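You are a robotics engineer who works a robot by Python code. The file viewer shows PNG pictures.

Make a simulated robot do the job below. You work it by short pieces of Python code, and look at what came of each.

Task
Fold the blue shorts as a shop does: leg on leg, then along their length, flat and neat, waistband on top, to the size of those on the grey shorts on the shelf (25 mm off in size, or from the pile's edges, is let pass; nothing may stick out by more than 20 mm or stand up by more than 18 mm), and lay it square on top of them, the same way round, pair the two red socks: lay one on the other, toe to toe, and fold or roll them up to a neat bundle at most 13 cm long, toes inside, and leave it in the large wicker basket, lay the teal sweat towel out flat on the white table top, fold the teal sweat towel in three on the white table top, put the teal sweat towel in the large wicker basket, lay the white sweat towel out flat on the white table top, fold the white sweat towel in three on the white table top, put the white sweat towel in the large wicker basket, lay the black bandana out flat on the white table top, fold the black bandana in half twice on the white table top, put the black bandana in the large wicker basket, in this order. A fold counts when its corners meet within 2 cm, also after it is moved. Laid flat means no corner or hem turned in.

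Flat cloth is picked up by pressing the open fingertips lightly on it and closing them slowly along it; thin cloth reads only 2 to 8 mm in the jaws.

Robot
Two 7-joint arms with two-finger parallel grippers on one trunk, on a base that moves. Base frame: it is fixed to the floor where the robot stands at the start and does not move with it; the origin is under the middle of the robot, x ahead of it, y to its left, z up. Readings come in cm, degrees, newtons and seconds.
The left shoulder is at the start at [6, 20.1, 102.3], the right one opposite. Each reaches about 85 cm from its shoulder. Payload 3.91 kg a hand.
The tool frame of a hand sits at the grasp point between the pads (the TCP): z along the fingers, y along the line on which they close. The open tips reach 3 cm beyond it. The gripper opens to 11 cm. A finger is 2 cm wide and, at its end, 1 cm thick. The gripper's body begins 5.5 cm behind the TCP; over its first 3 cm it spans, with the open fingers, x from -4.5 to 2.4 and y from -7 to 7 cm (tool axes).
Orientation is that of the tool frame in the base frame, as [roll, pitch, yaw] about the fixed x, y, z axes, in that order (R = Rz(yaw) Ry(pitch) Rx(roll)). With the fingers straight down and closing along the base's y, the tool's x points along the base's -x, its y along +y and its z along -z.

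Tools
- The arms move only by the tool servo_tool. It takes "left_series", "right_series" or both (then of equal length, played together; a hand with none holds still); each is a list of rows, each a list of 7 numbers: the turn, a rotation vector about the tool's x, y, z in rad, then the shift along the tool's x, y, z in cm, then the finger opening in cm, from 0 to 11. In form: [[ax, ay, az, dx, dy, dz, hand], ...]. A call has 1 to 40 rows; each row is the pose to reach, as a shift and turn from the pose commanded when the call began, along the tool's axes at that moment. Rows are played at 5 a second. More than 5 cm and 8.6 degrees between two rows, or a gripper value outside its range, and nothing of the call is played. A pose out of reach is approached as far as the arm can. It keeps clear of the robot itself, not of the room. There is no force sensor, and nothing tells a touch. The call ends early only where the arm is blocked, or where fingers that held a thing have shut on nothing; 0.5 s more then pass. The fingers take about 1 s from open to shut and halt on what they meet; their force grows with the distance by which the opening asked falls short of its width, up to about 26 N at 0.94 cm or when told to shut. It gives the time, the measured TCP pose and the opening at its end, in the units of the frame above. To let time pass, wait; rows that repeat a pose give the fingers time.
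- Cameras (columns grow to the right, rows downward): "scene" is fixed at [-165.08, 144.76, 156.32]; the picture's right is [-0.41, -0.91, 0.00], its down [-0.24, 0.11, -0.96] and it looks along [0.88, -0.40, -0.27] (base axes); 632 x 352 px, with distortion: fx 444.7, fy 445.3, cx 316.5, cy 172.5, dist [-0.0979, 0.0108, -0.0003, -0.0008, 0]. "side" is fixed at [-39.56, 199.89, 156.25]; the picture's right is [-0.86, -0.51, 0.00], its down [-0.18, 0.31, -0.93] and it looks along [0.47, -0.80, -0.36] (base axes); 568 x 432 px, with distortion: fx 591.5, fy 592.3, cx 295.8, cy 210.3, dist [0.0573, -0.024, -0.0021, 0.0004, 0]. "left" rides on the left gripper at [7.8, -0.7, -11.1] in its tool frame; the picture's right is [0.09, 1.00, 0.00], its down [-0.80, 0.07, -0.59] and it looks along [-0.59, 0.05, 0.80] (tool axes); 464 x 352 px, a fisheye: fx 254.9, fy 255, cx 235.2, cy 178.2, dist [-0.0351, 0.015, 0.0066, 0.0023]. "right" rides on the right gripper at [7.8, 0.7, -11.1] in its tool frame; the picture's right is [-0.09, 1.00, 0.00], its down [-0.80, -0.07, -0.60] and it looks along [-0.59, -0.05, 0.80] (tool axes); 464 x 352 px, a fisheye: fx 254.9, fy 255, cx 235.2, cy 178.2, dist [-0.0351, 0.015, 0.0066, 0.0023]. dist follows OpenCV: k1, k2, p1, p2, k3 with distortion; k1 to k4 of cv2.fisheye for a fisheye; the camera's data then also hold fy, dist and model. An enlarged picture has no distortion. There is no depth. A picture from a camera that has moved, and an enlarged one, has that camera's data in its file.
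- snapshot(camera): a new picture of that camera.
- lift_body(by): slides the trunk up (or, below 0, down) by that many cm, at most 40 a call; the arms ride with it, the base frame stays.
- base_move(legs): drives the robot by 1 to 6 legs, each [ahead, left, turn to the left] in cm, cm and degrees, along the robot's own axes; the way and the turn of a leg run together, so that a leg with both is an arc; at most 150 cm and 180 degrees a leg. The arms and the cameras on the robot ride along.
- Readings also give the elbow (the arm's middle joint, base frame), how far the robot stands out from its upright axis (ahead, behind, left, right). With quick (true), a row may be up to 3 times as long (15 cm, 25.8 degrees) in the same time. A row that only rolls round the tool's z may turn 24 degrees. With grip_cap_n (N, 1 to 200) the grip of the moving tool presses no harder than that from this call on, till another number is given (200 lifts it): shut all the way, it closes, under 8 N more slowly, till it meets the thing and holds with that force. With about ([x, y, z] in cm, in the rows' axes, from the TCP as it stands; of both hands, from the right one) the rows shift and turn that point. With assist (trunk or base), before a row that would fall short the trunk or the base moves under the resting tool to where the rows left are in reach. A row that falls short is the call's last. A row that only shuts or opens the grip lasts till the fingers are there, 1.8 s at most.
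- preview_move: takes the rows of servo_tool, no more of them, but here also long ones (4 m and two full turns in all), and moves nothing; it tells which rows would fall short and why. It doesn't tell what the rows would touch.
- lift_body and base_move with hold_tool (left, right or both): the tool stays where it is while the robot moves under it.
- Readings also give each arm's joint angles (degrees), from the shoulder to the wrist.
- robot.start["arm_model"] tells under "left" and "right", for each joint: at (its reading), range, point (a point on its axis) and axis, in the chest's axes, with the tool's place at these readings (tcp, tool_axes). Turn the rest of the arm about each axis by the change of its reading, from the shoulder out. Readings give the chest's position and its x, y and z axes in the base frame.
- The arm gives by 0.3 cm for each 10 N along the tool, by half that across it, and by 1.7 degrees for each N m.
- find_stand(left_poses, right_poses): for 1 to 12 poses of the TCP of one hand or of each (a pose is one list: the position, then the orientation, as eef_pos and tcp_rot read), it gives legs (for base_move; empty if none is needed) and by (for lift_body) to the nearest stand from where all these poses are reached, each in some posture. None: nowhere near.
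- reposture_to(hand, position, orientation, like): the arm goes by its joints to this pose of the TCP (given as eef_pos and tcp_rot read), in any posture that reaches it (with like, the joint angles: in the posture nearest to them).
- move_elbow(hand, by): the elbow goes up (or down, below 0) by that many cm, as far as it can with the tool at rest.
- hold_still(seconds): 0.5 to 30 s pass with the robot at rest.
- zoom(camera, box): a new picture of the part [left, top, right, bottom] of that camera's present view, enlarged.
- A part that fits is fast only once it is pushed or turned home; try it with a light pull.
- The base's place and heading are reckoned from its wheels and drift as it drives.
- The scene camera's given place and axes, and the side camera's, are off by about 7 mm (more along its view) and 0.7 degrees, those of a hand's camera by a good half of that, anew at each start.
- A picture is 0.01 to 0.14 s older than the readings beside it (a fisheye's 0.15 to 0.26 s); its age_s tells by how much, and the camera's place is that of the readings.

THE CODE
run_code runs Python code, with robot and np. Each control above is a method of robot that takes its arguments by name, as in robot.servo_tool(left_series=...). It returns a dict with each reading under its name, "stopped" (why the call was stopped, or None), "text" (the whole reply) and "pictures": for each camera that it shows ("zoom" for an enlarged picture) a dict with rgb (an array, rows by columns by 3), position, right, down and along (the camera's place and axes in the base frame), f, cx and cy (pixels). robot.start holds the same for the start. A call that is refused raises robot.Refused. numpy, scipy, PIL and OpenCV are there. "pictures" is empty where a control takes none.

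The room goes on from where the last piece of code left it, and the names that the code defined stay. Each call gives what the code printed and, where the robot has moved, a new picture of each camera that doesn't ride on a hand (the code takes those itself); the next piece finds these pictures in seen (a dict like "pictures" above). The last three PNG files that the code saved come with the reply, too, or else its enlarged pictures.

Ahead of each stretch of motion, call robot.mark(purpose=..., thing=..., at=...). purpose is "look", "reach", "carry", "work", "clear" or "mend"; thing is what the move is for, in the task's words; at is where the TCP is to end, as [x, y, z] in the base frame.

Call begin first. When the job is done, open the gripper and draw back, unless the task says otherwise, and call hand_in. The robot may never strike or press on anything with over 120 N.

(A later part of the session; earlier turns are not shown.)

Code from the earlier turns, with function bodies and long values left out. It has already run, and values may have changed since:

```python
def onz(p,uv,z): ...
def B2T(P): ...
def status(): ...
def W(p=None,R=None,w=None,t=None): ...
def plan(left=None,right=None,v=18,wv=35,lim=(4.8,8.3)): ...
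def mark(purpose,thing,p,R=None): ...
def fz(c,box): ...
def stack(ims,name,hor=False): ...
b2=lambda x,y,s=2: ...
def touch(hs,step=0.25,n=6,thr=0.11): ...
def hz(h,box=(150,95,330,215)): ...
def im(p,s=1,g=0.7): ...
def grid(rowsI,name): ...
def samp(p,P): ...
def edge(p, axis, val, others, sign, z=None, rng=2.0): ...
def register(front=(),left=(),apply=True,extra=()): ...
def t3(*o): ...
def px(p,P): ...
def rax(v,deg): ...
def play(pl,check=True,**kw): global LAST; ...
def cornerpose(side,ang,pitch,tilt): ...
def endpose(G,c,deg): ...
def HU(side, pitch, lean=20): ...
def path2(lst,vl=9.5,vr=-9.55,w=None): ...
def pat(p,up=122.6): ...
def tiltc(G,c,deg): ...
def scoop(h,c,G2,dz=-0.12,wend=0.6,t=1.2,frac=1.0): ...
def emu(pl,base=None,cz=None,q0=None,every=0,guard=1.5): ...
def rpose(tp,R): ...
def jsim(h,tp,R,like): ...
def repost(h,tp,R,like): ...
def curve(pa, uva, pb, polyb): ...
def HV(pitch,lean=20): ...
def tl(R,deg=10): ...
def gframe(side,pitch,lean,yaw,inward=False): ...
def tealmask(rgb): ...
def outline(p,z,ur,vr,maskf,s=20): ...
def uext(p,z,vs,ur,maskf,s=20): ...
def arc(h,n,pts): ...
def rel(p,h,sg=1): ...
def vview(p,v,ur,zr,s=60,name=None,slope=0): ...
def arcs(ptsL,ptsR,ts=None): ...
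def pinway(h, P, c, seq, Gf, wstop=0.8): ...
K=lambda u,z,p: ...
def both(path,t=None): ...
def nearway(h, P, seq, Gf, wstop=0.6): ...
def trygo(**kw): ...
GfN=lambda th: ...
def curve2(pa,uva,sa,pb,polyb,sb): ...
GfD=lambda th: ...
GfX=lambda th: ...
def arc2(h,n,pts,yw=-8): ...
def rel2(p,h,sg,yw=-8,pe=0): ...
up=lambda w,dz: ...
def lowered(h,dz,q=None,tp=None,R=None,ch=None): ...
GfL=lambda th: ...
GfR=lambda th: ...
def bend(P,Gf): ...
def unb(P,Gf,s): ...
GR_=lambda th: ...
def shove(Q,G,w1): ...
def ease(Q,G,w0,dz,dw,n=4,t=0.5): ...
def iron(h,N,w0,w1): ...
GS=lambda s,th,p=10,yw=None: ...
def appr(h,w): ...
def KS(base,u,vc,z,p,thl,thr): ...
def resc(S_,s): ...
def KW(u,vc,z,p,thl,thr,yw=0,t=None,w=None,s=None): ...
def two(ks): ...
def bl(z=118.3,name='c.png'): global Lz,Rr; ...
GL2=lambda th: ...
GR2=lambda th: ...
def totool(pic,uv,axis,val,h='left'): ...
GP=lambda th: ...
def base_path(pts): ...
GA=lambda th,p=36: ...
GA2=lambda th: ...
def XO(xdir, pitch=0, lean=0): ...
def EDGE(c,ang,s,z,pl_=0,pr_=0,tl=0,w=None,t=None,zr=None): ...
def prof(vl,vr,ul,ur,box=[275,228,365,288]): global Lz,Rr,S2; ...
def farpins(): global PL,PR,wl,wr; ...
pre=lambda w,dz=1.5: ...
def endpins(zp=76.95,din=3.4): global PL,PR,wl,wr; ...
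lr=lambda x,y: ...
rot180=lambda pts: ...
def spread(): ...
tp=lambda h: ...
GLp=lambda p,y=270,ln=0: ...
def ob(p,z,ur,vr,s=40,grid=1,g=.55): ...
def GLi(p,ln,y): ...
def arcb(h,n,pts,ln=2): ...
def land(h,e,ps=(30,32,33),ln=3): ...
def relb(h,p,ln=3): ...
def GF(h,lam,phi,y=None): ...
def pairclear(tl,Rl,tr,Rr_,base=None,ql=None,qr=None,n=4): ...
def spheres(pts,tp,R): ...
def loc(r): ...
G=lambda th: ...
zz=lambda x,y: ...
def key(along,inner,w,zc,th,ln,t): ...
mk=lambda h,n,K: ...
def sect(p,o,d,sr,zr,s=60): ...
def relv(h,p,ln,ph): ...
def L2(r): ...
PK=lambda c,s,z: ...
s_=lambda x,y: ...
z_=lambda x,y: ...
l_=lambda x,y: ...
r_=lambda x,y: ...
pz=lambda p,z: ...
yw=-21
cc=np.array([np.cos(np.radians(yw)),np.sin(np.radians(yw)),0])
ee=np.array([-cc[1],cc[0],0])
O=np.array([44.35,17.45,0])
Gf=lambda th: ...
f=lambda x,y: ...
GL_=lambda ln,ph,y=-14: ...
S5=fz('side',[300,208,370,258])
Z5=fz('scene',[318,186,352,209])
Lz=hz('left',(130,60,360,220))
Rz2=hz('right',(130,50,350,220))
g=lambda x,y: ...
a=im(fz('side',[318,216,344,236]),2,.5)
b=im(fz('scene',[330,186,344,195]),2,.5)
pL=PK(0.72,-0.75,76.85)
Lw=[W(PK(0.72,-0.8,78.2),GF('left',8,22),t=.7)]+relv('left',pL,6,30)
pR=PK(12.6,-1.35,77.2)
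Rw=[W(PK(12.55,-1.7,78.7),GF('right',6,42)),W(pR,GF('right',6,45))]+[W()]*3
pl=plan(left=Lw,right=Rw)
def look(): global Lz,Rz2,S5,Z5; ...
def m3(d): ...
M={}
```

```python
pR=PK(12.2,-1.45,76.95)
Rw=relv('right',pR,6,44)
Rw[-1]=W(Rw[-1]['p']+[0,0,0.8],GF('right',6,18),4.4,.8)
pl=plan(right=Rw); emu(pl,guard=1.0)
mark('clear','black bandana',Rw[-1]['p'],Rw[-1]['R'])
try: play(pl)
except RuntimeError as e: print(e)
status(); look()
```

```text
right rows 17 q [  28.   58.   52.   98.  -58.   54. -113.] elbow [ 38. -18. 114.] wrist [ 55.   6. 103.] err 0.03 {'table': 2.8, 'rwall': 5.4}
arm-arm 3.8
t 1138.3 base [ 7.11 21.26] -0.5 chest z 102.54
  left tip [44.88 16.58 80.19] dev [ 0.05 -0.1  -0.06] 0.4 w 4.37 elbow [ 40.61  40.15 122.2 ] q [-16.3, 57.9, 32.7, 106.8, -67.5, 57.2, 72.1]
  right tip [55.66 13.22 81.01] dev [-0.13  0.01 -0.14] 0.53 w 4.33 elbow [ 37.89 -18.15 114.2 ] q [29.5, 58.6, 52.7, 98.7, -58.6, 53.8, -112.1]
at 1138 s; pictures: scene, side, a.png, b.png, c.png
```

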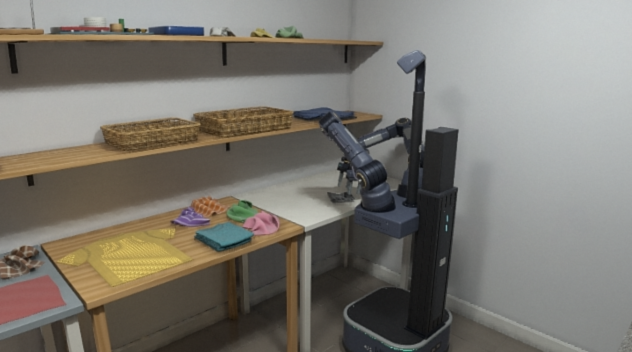

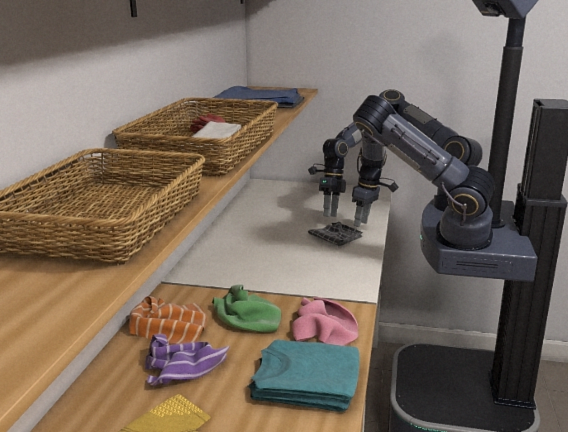

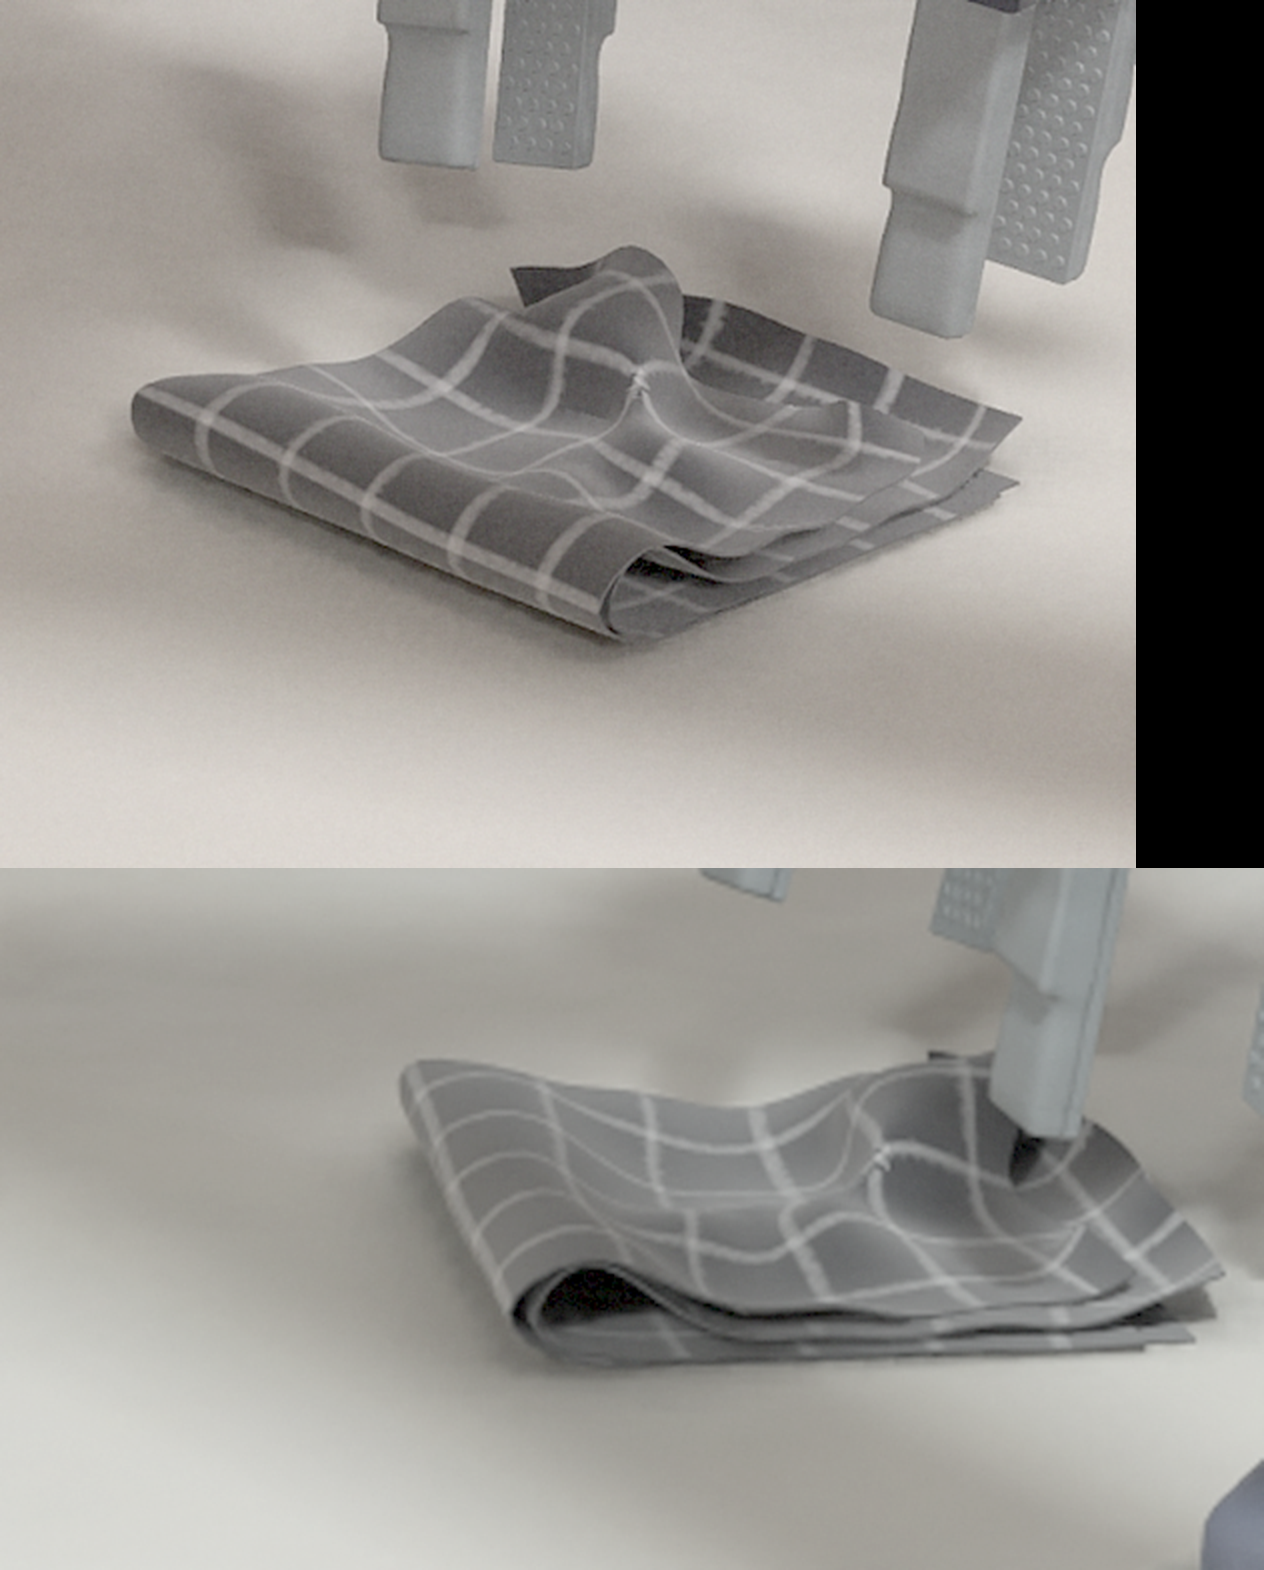

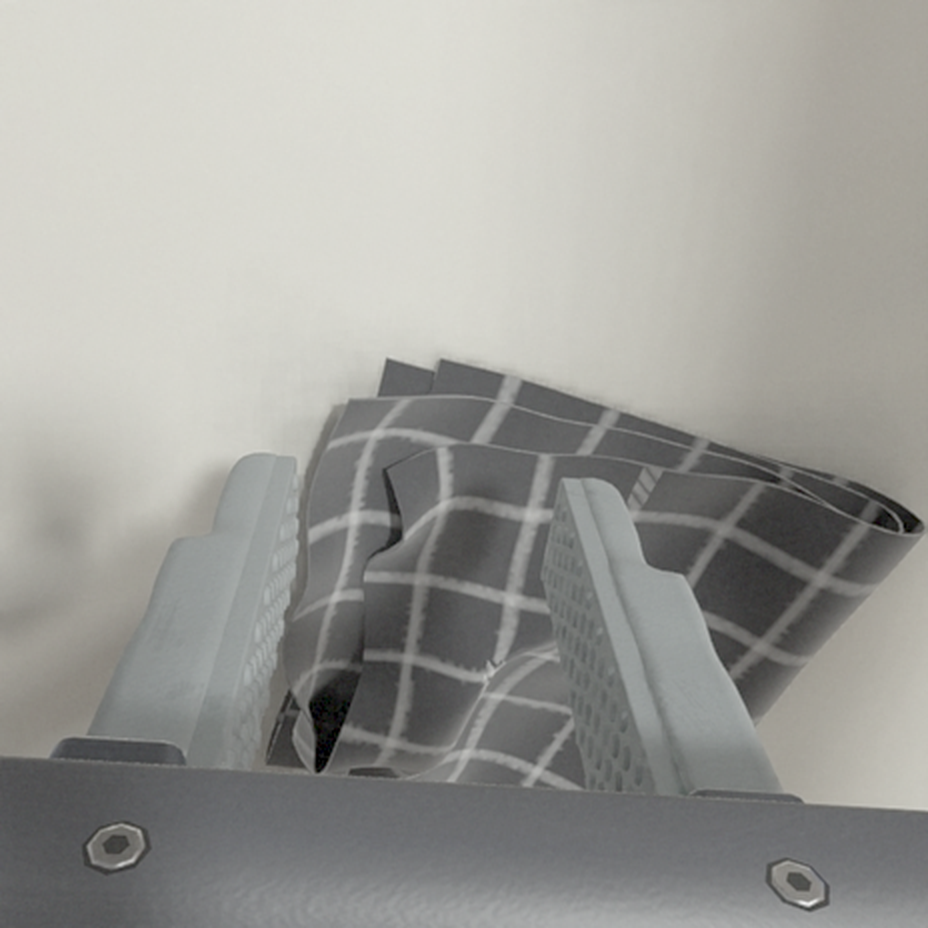

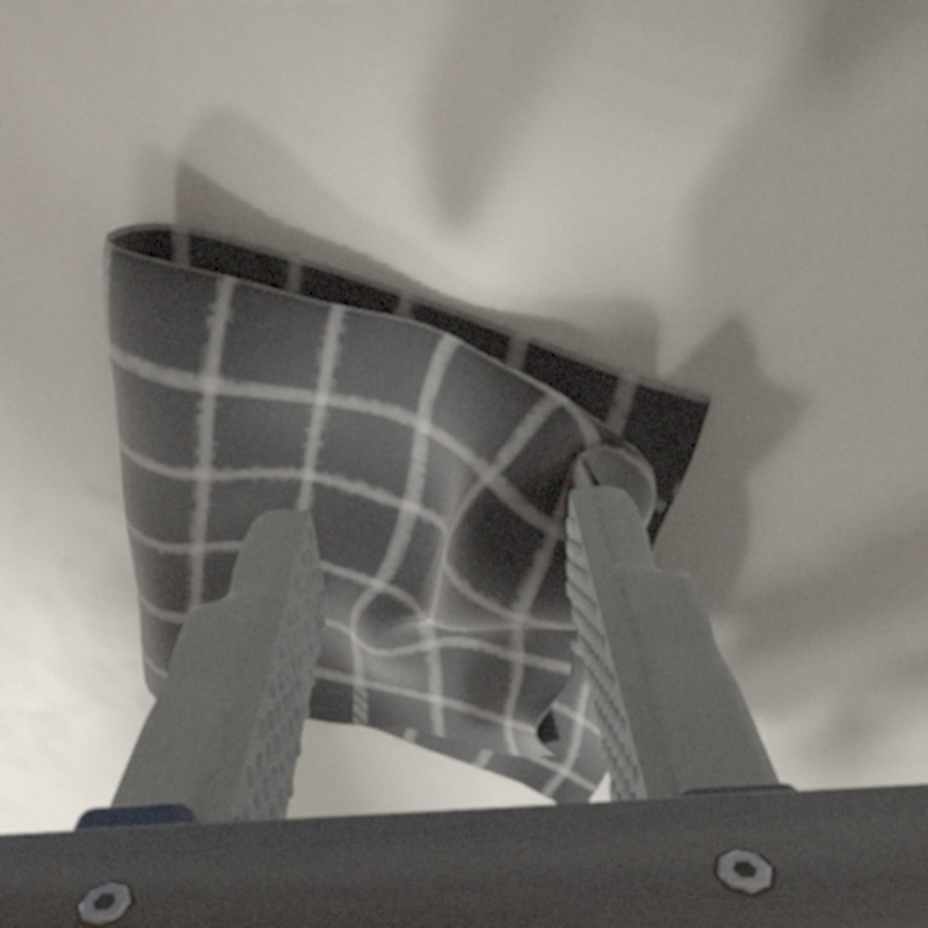

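```python
status()
m3({'A':((1020,484),(1196,1341),(387,359)),'B':((1001,495),(1147,1350),(441,359)),'C':((1022,417),(1226,1273),(349,399)),'D':((927,436),(1128,1272),(386,470)),'Dg1':((848,402),(1083,1222),(400,537)),'far apex':((133,398),(402,1080),None,(107,243)),'near apex':((597,605),(511,1315),(924,527)),'tip':((511,268),(928,1052))})
print('base far corner',L2((B2T(onz(Rz2,np.array([b2(711,400)]),75.95)[0]),0)))
for a,b in ['AB','CD','AC','AD','BC','BD']: print(a,b,round(np.linalg.norm(M[a]-M[b]),2),round(np.linalg.norm((M[a]-M[b])[:2]),2))
a=im(fz('side',[322,216,350,237]),2,.5); b=im(fz('scene',[336,190,353,202]),2,.5); stack([a,b],'a.png'); im(hz('right',(230,105,310,185)),2,.5).save('b.png'); im(hz('left',(170,120,260,215)),2,.5).save('c.png')
```

```text
t 1138.3 base [ 7.11 21.26] -0.5 chest z 102.54
  left tip [44.88 16.58 80.19] dev [ 0.05 -0.1  -0.06] 0.4 w 4.37 elbow [ 40.61  40.15 122.2 ] q [-16.3, 57.9, 32.7, 106.8, -67.5, 57.2, 72.1]
  right tip [55.66 13.22 81.01] dev [-0.13  0.01 -0.14] 0.53 w 4.33 elbow [ 37.89 -18.15 114.2 ] q [29.5, 58.6, 52.7, 98.7, -58.6, 53.8, -112.1]
A c -0.27 s 1.04 z 75.85 [43.73 16.57 75.85] [0.11, 0.08, 0.18]
B c -0.37 s -0.06 z 75.94 [44.03 17.64 75.94] [0.12, 0.16, 0.2]
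C c 0.10 s 1.84 z 76.99 [43.78 15.69 76.99] [0.08, 0.08, 0.14]
D c 1.94 s 0.89 z 76.53 [45.84 15.92 76.53] [0.21, 0.11, 0.19]
Dg1 c 3.48 s 0.58 z 77.06 [47.4  15.66 77.06] [0.07, 0.04, 0.1]
far apex c 15.84 s -8.06 z 77.33 [62.03 19.3  77.33] [0.12, 0.12, 0.11]
near apex c 2.83 s -11.84 z 77.22 [51.23 27.5  77.22] [0.08, 0.23, 0.24]
tip c 12.10 s 1.67 z 77.76 [55.05 11.56 77.76] [0.03, 0.03]
base far corner ('c 12.63 s 4.03 z 75.95', array([54.7 ,  9.16, 75.95]), 0)
A B 1.11 1.1
C D 2.13 2.08
A C 1.44 0.88
A D 2.31 2.21
B C 2.22 1.96
B D 2.56 2.49
at 1138 s; pictures: a.png, b.png, c.png
```

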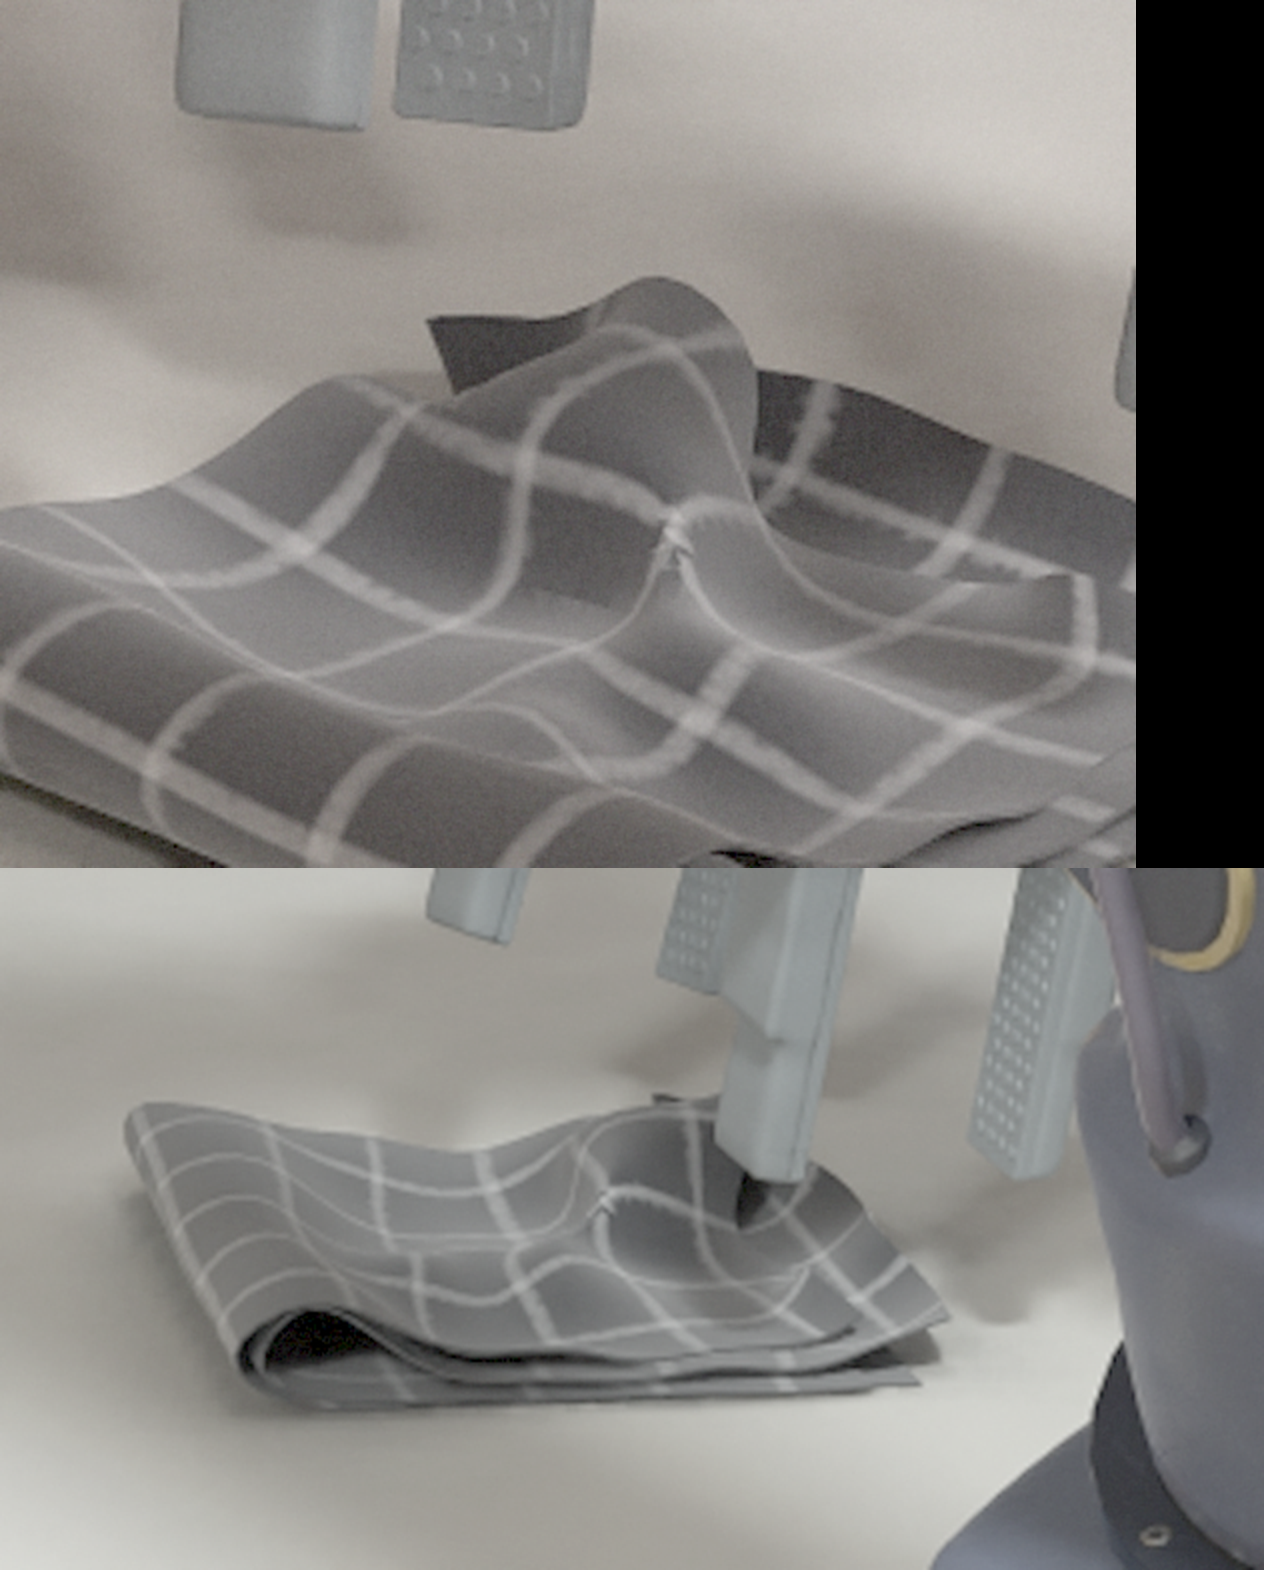

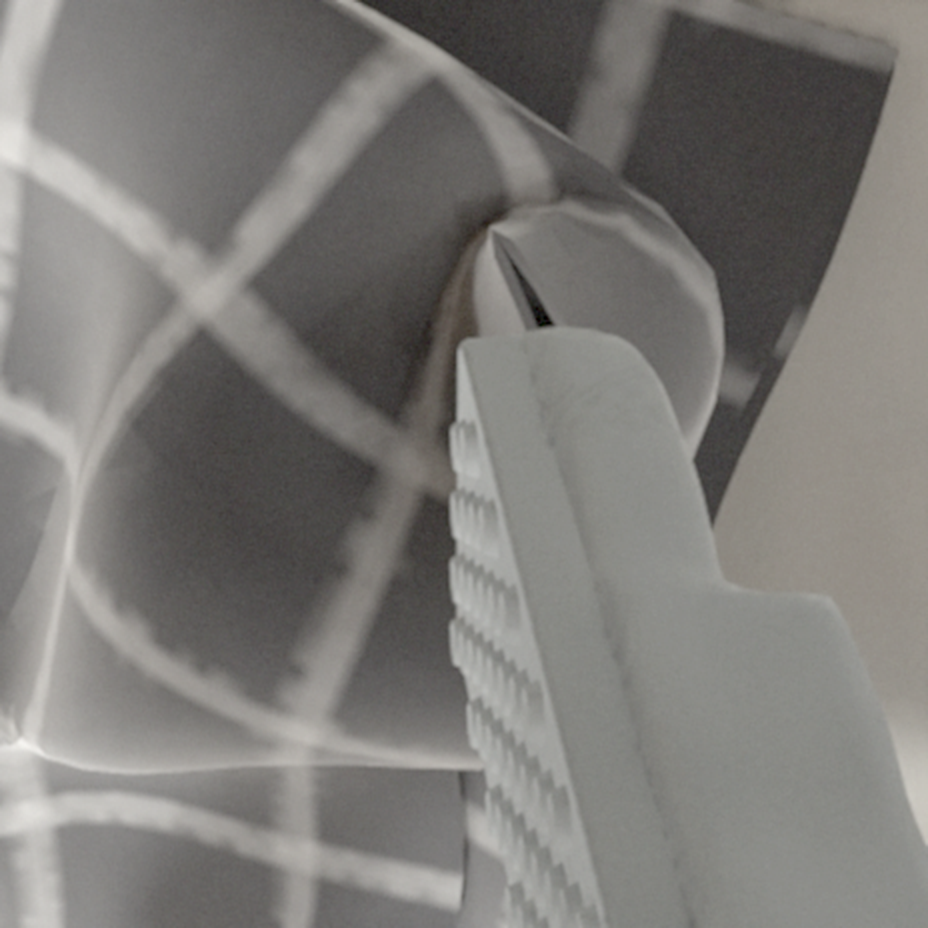

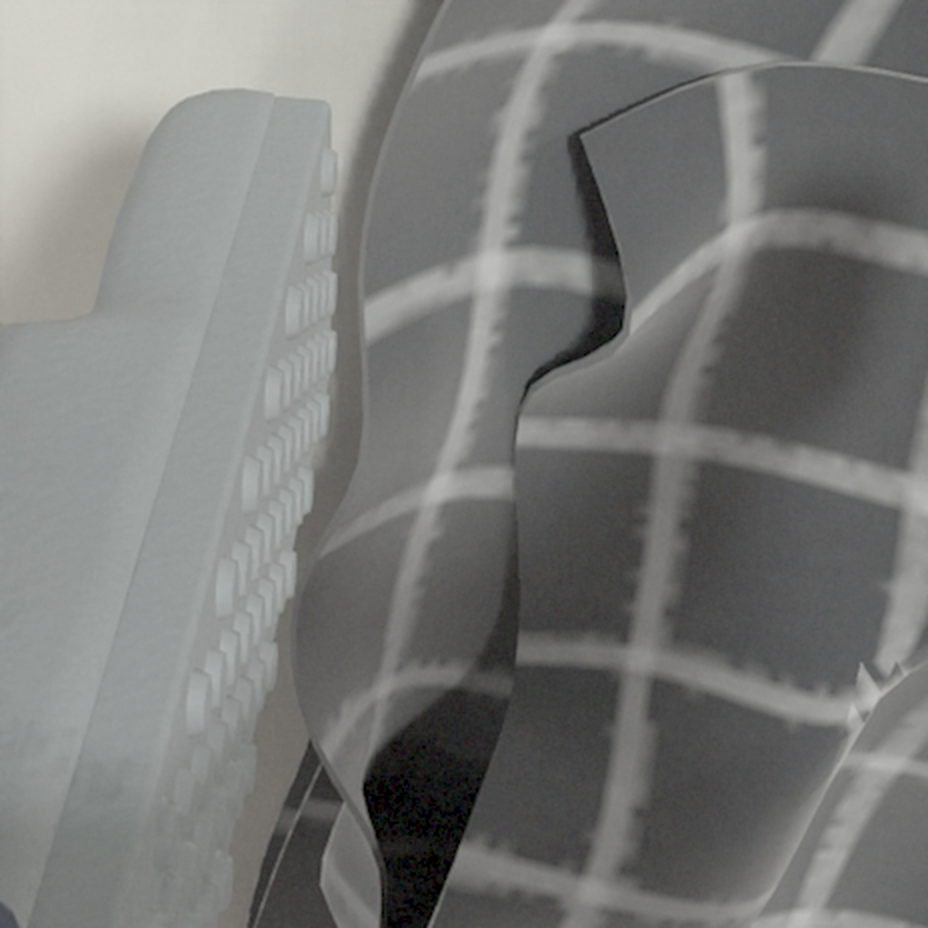

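```python
def setf(o,y):
    global O,yw,cc,ee
    O=np.array([o[0],o[1],0.]); yw=y; cc=np.array([np.cos(np.radians(y)),np.sin(np.radians(y)),0]); ee=np.array([-cc[1],cc[0],0])
setf((43.73,16.57),-34)
for k in M: print(k,L2((M[k],0))[0])
m3({'cr3':((383,352),(762,1105),None,(452,335)),'peak':((470,298),(860,1075),None,(557,397)),'tip':((511,268),(928,1052),None,(580,450)),'pucker':((640,378),(881,1155),(490,668),(430,622)),'Dg2':((795,405),None,(364,575)),'Dg3':((690,375),(1020,1185),(363,655)),'Dg4':((680,280),None,(340,727)),'Cg1':((980,403),(1203,1250),(328,446)),'Cg2':((897,370),(1178,1215),(310,530)),'Cg3':((813,335),(1143,1170),(297,620)),'Cg4':((720,301),(1093,1125),(296,690))})
for z in (76.1,76.4,76.8): print('kink base',z,L2((B2T(onz(Rz2,np.array([b2(655,478)]),z)[0]),0))[0])
```

```text
A c -0.01 s -0.00 z 75.85
B c -0.35 s -1.05 z 75.94
C c 0.53 s 0.70 z 76.99
D c 2.11 s -0.64 z 76.53
Dg1 c 3.55 s -1.30 z 77.06
far apex c 13.65 s -12.50 z 77.33
near apex c 0.11 s -13.25 z 77.22
tip c 12.19 s -2.18 z 77.76
cr3 c 13.23 s -5.28 z 76.43 [57.65 13.55 76.43] [0.13, 0.01, 0.13]
peak c 12.88 s -3.05 z 77.07 [56.11 11.9  77.07] [0.25, 0.32, 0.17]
tip c 12.33 s -2.12 z 77.69 [55.14 11.43 77.69] [0.08, 0.03, 0.05]
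pucker c 6.53 s -4.55 z 77.66 [51.69 16.69 77.66] [0.06, 0.09, 0.12, 0.02]
Dg2 c 5.27 s -0.99 z 76.41 [48.65 14.44 76.41] [0.12, 0.12]
Dg3 c 7.71 s -1.53 z 76.52 [50.98 13.53 76.52] [0.09, 0.15, 0.23]
Dg4 c 8.46 s -1.13 z 78.46 [51.38 12.78 78.46] [0.18, 0.18]
Cg1 c 1.71 s 0.72 z 76.97 [44.74 15.01 76.97] [0.12, 0.1, 0.09]
Cg2 c 3.86 s 0.69 z 77.03 [46.54 13.84 77.03] [0.05, 0.07, 0.08]
Cg3 c 6.15 s 0.55 z 77.27 [48.52 12.68 77.27] [0.13, 0.15, 0.26]
Cg4 c 8.32 s 0.10 z 77.51 [50.57 11.84 77.51] [0.08, 0.17, 0.23]
kink base 76.1 c 11.26 s -0.52 z 76.10
kink base 76.4 c 11.44 s -0.53 z 76.40
kink base 76.8 c 11.69 s -0.55 z 76.80
at 1138 s; pictures: none, as the robot has not moved
```

```python
Gr=lambda th:GF('right',2,-th)
Pp=PK(12.6,-4.5,76.3)
ws=pinway('right',Pp,-ee,[(6,0.4,.8),(6,1.5,.7),(4,2.8,.8),(1.5,3.6,.6),(-0.5,3.7,.5)],Gr,wstop=0.4)
ws=[W(ws[0]['p']+[0,0,2.3],ws[0]['R'],0.4,1.0)]+ws
pl=plan(right=ws); emu(pl,guard=1.0)
mark('mend','black bandana',ws[-1]['p'],ws[-1]['R'])
try: play(pl)
except RuntimeError as e: print(e)
status(); look()
```

```text
right rows 24 q [ 15.  61.  39.  94. -65.  60. -90.] elbow [ 42. -12. 115.] wrist [ 56.  11. 100.] err 0.03 {'table': 7.9}
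arm-arm 3.5
t 1143.2 base [ 7.12 21.27] -0.5 chest z 102.38
  left tip [44.89 16.64 80.19] dev [ 0.07 -0.04 -0.06] 0.4 w 4.37 elbow [ 40.52  40.18 122.1 ] q [-16.2, 57.7, 32.8, 106.8, -67.3, 57.3, 72.0]
  right tip [55.55 11.8  76.28] dev [-0.11  0.08 -0.  ] 0.33 w 3.62 elbow [ 41.3  -11.77 115.1 ] q [15.4, 61.0, 39.3, 94.3, -64.6, 60.4, -89.8]
at 1143 s; pictures: scene, side, a.png, b.png, c.png
```

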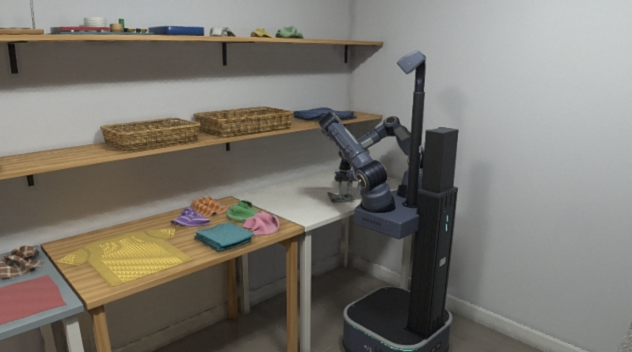

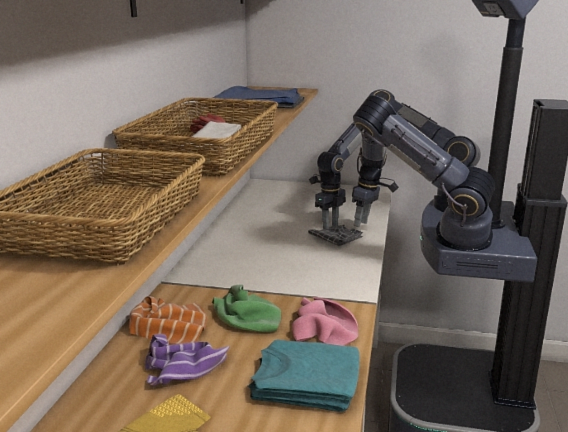

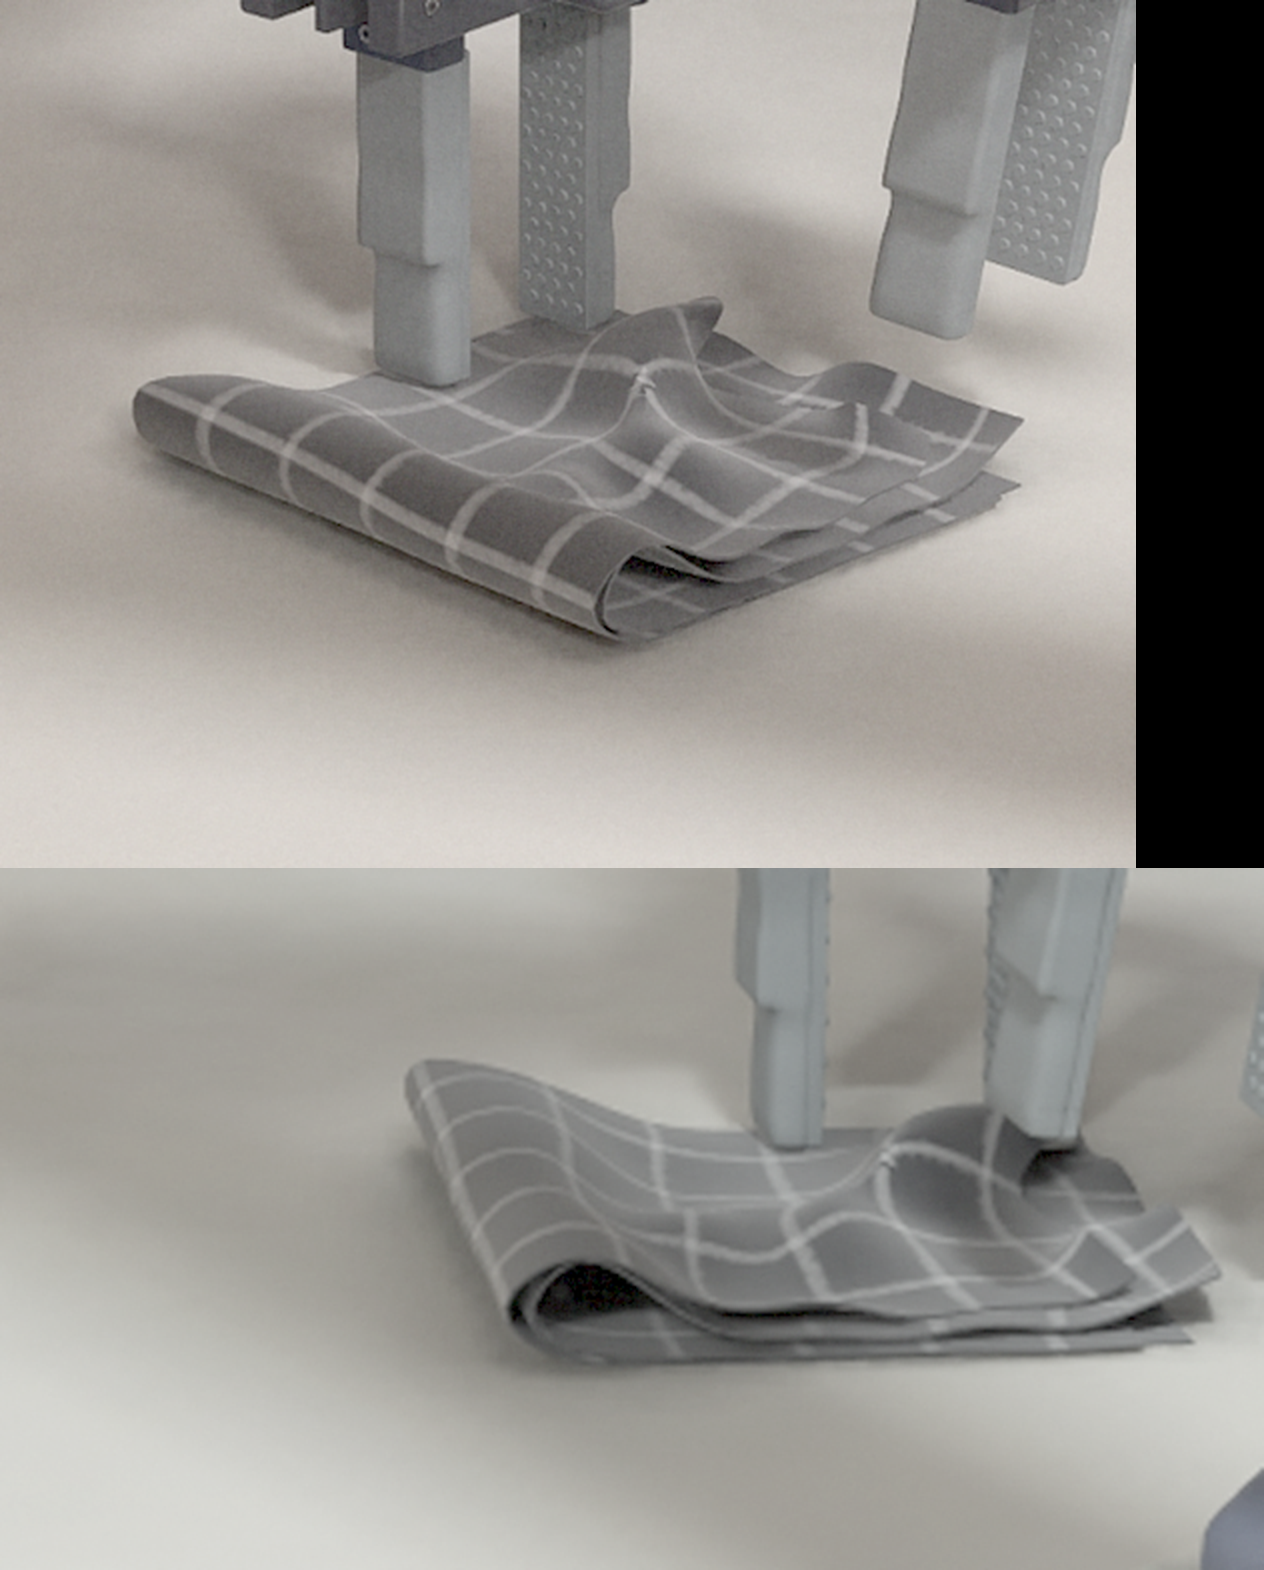

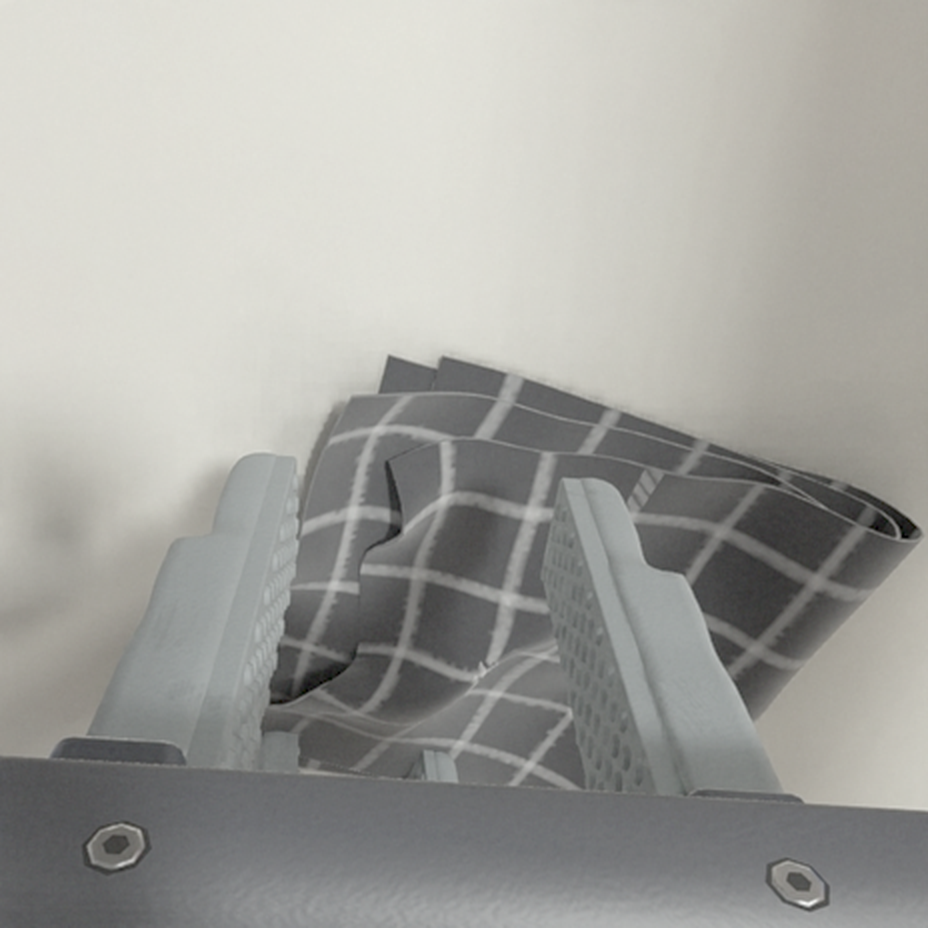

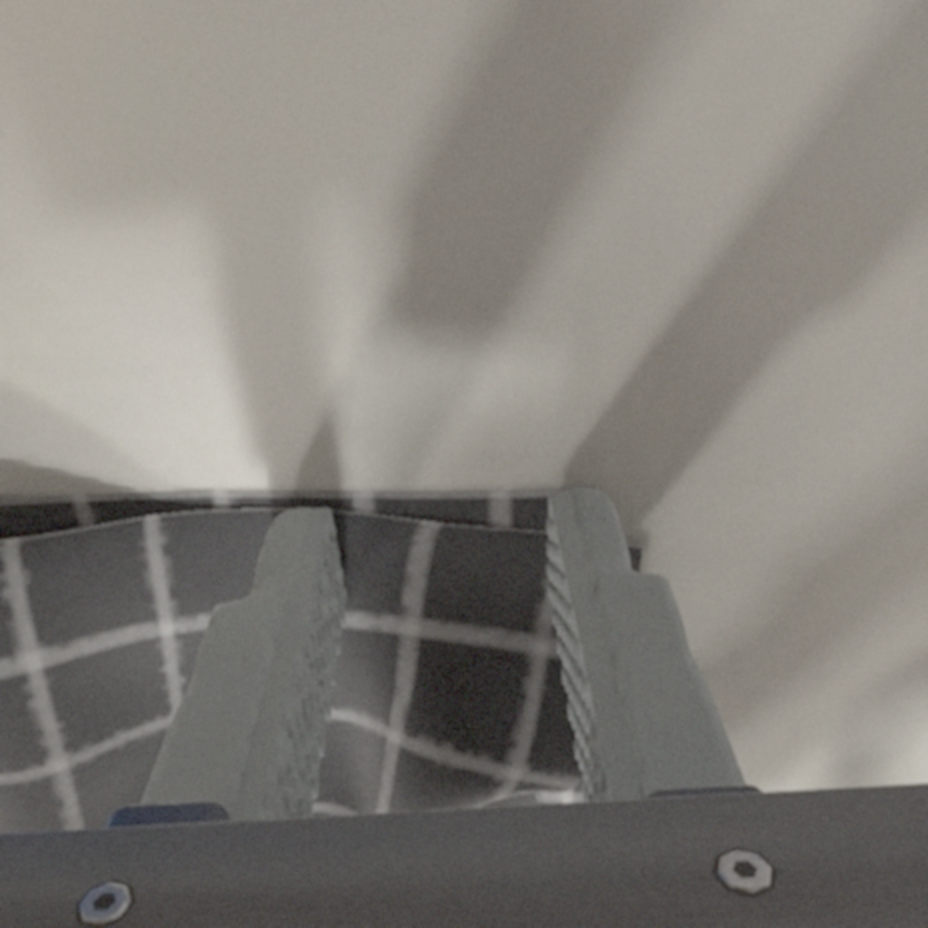

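```python
m3({'D':((930,436),(1130,1272),(388,462)),'Dg1':((862,403),(1092,1226),(402,537)),'C':((1024,417),(1224,1273),(351,395)),'A':((1022,484),(1195,1341),(389,355))})
Gf=lambda th:GF('left',13,-th)
Pg=PK(3.2,-2.5,76.45)
w0=pinway('left',Pg,-ee,[(3,2.5,.8)],Gf)[0]
wp=W(w0['p']-2.0*w0['R'][:,2],w0['R'],2.5,.8)
pl=plan(left=[wp,w0]); emu(pl,guard=1.0)
mark('mend','black bandana',w0['p'],w0['R']); play(pl); status()
def look2():
    global S5,Z5,Lz
    S5=fz('side',[334,218,370,245]); Z5=fz('scene',[335,192,355,205]); Lz=hz('left',(165,85,315,195))
    stack([im(S5,2,.5),im(Z5,2,.5)],'a.png'); im(Lz,2,.5).save('b.png')
look2()
```

```text
D c 1.93 s -0.69 z 76.58 [45.71 16.06 76.58] [0.14, 0.08, 0.13]
Dg1 c 3.29 s -1.26 z 77.13 [47.16 15.77 77.13] [0.14, 0.13, 0.26]
C c 0.40 s 0.63 z 77.03 [43.71 15.83 77.03] [0.07, 0.07, 0.12]
A c -0.13 s -0.06 z 75.90 [43.65 16.7  75.9 ] [0.09, 0.09, 0.17]
left rows 10 q [ -7.  60.  32. 110. -80.  41.  63.] elbow [ 42.  44. 119.] wrist [43. 20. 99.] err 0.03 {}
arm-arm 2.2
t 1145.4 base [ 7.11 21.26] -0.5 chest z 102.48
  left tip [47.14 15.81 76.57] dev [ 0.06 -0.01  0.05] 0.32 w 2.48 elbow [ 42.33  43.77 119.5 ] q [-7.3, 60.4, 31.9, 110.2, -80.9, 41.3, 64.3]
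  right tip [55.56 11.82 76.29] dev [-0.1   0.1   0.01] 0.37 w 3.62 elbow [ 41.35 -11.9  115.2 ] q [15.6, 61.0, 39.3, 94.5, -64.8, 59.9, -89.8]
at 1145 s; pictures: scene, side, a.png, b.png
```

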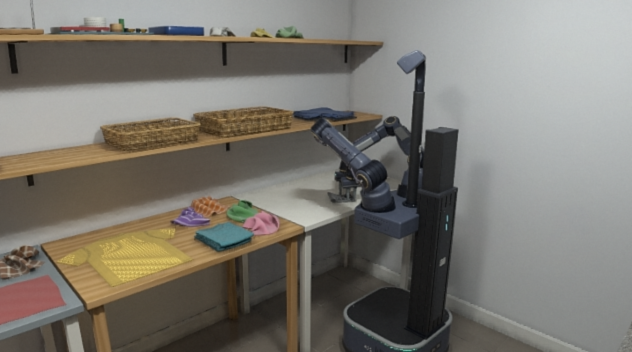

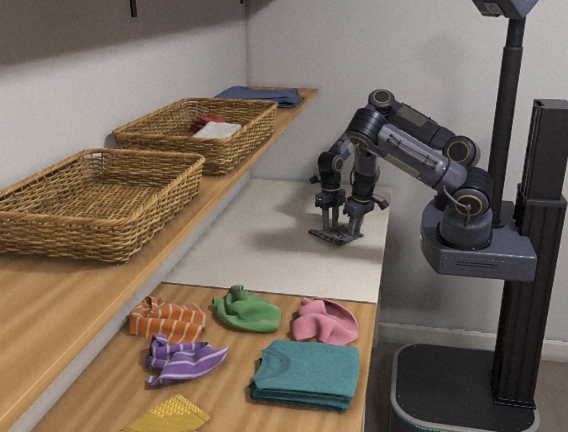

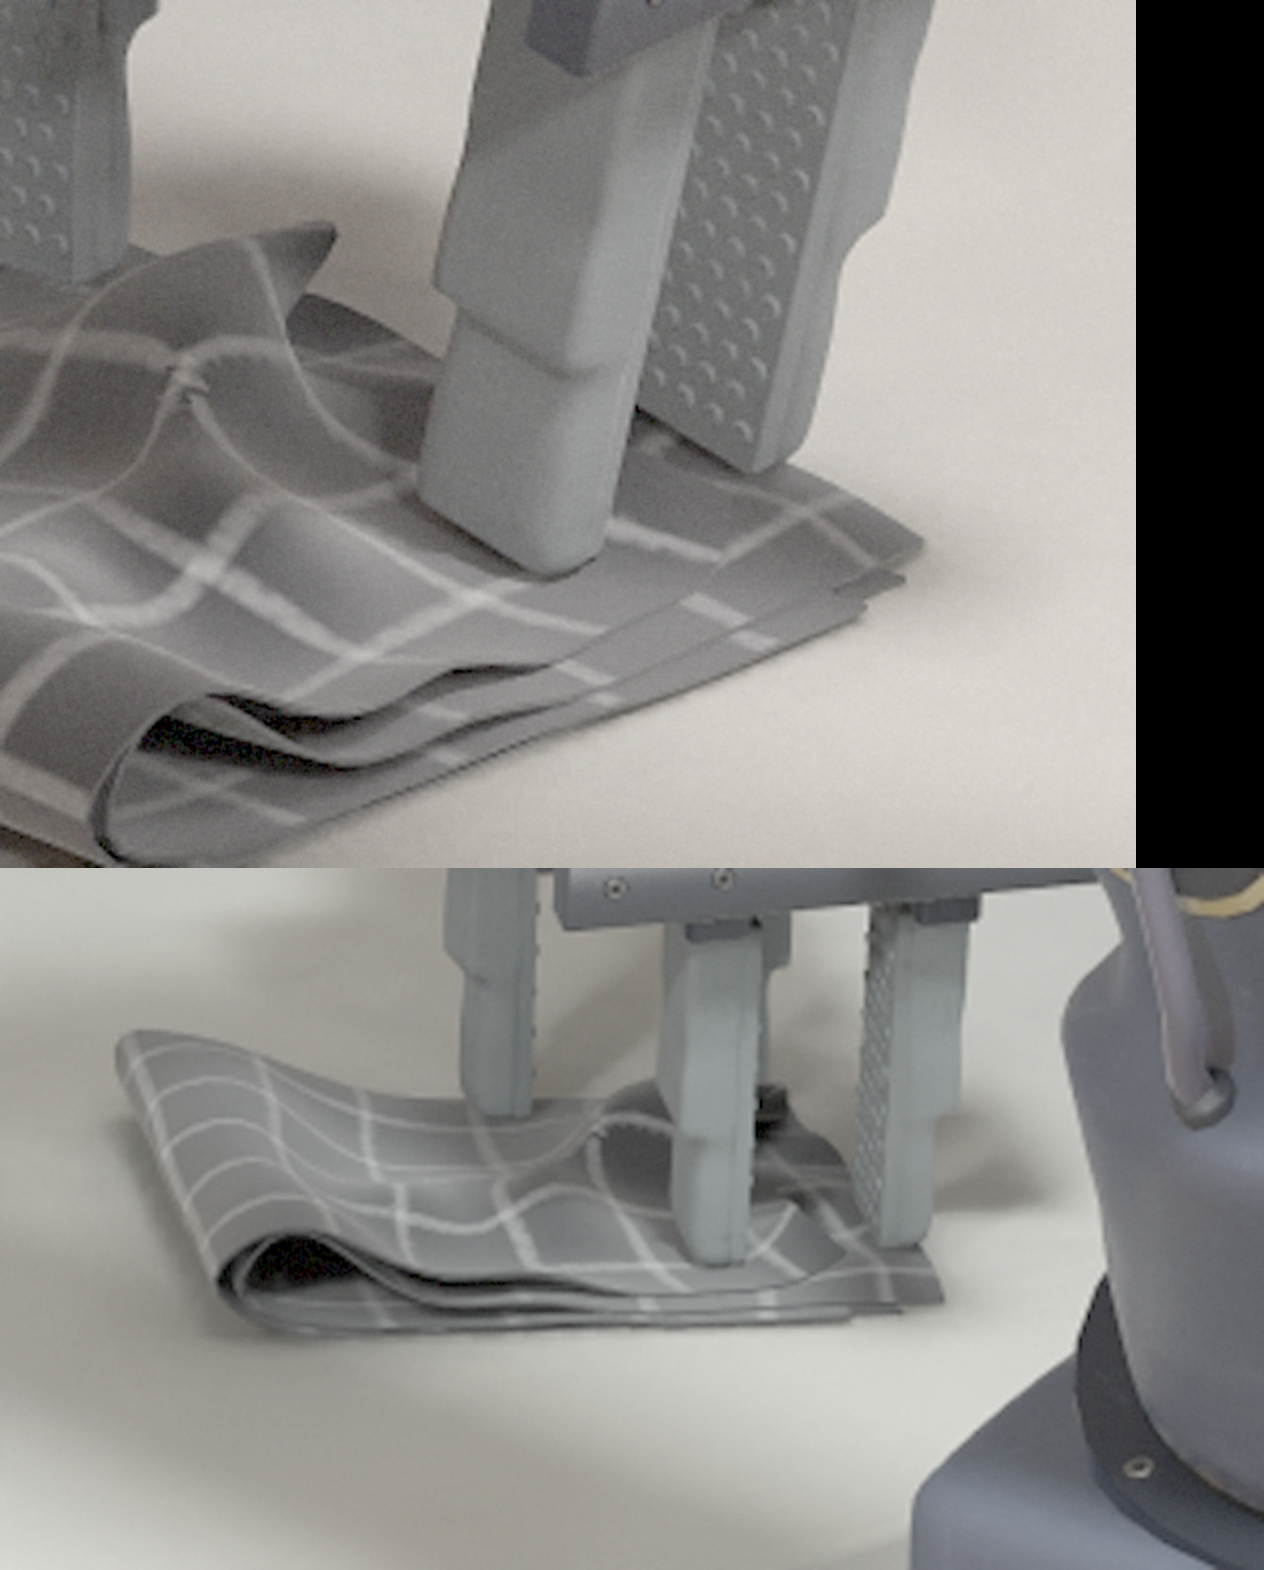

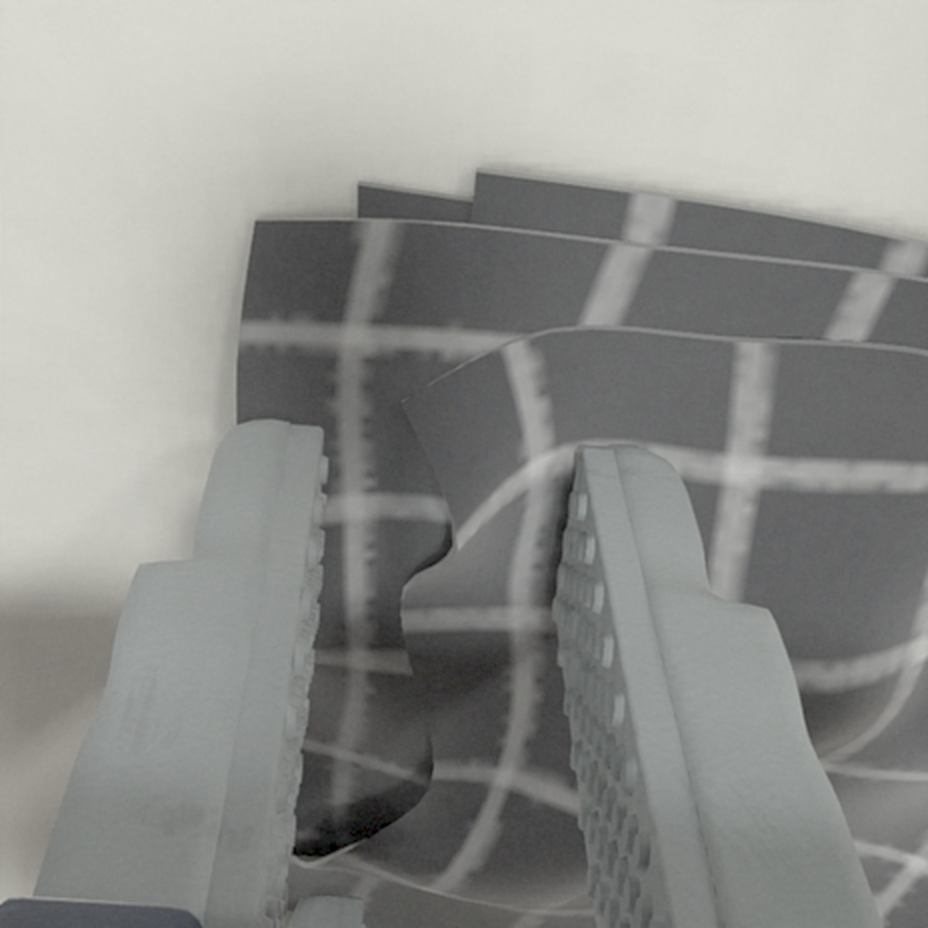

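```python
ws=pinway('left',Pg,-ee,[(4,1.7,.7),(6,0.9,.8)],Gf,wstop=0.3)+[W(Pg-0.15*ee+[0,0,0.12],Gf(4),0,.8)]
trygo(left=ws); status(); look2()
```

```text
t 1148.6 base [ 7.11 21.26] -0.5 chest z 102.48
  left tip [47.76 16.7  76.57] dev [ 0.06 -0.03  0.  ] 0.07 w 0.18 elbow [ 42.33  45.07 119.3 ] q [-4.7, 59.8, 32.2, 110.1, -79.7, 40.1, 60.9]
  right tip [55.56 11.82 76.28] dev [-0.1  0.1 -0. ] 0.37 w 3.62 elbow [ 41.35 -11.9  115.2 ] q [15.6, 61.0, 39.3, 94.5, -64.8, 59.9, -89.8]
at 1149 s; pictures: scene, side, a.png, b.png
```

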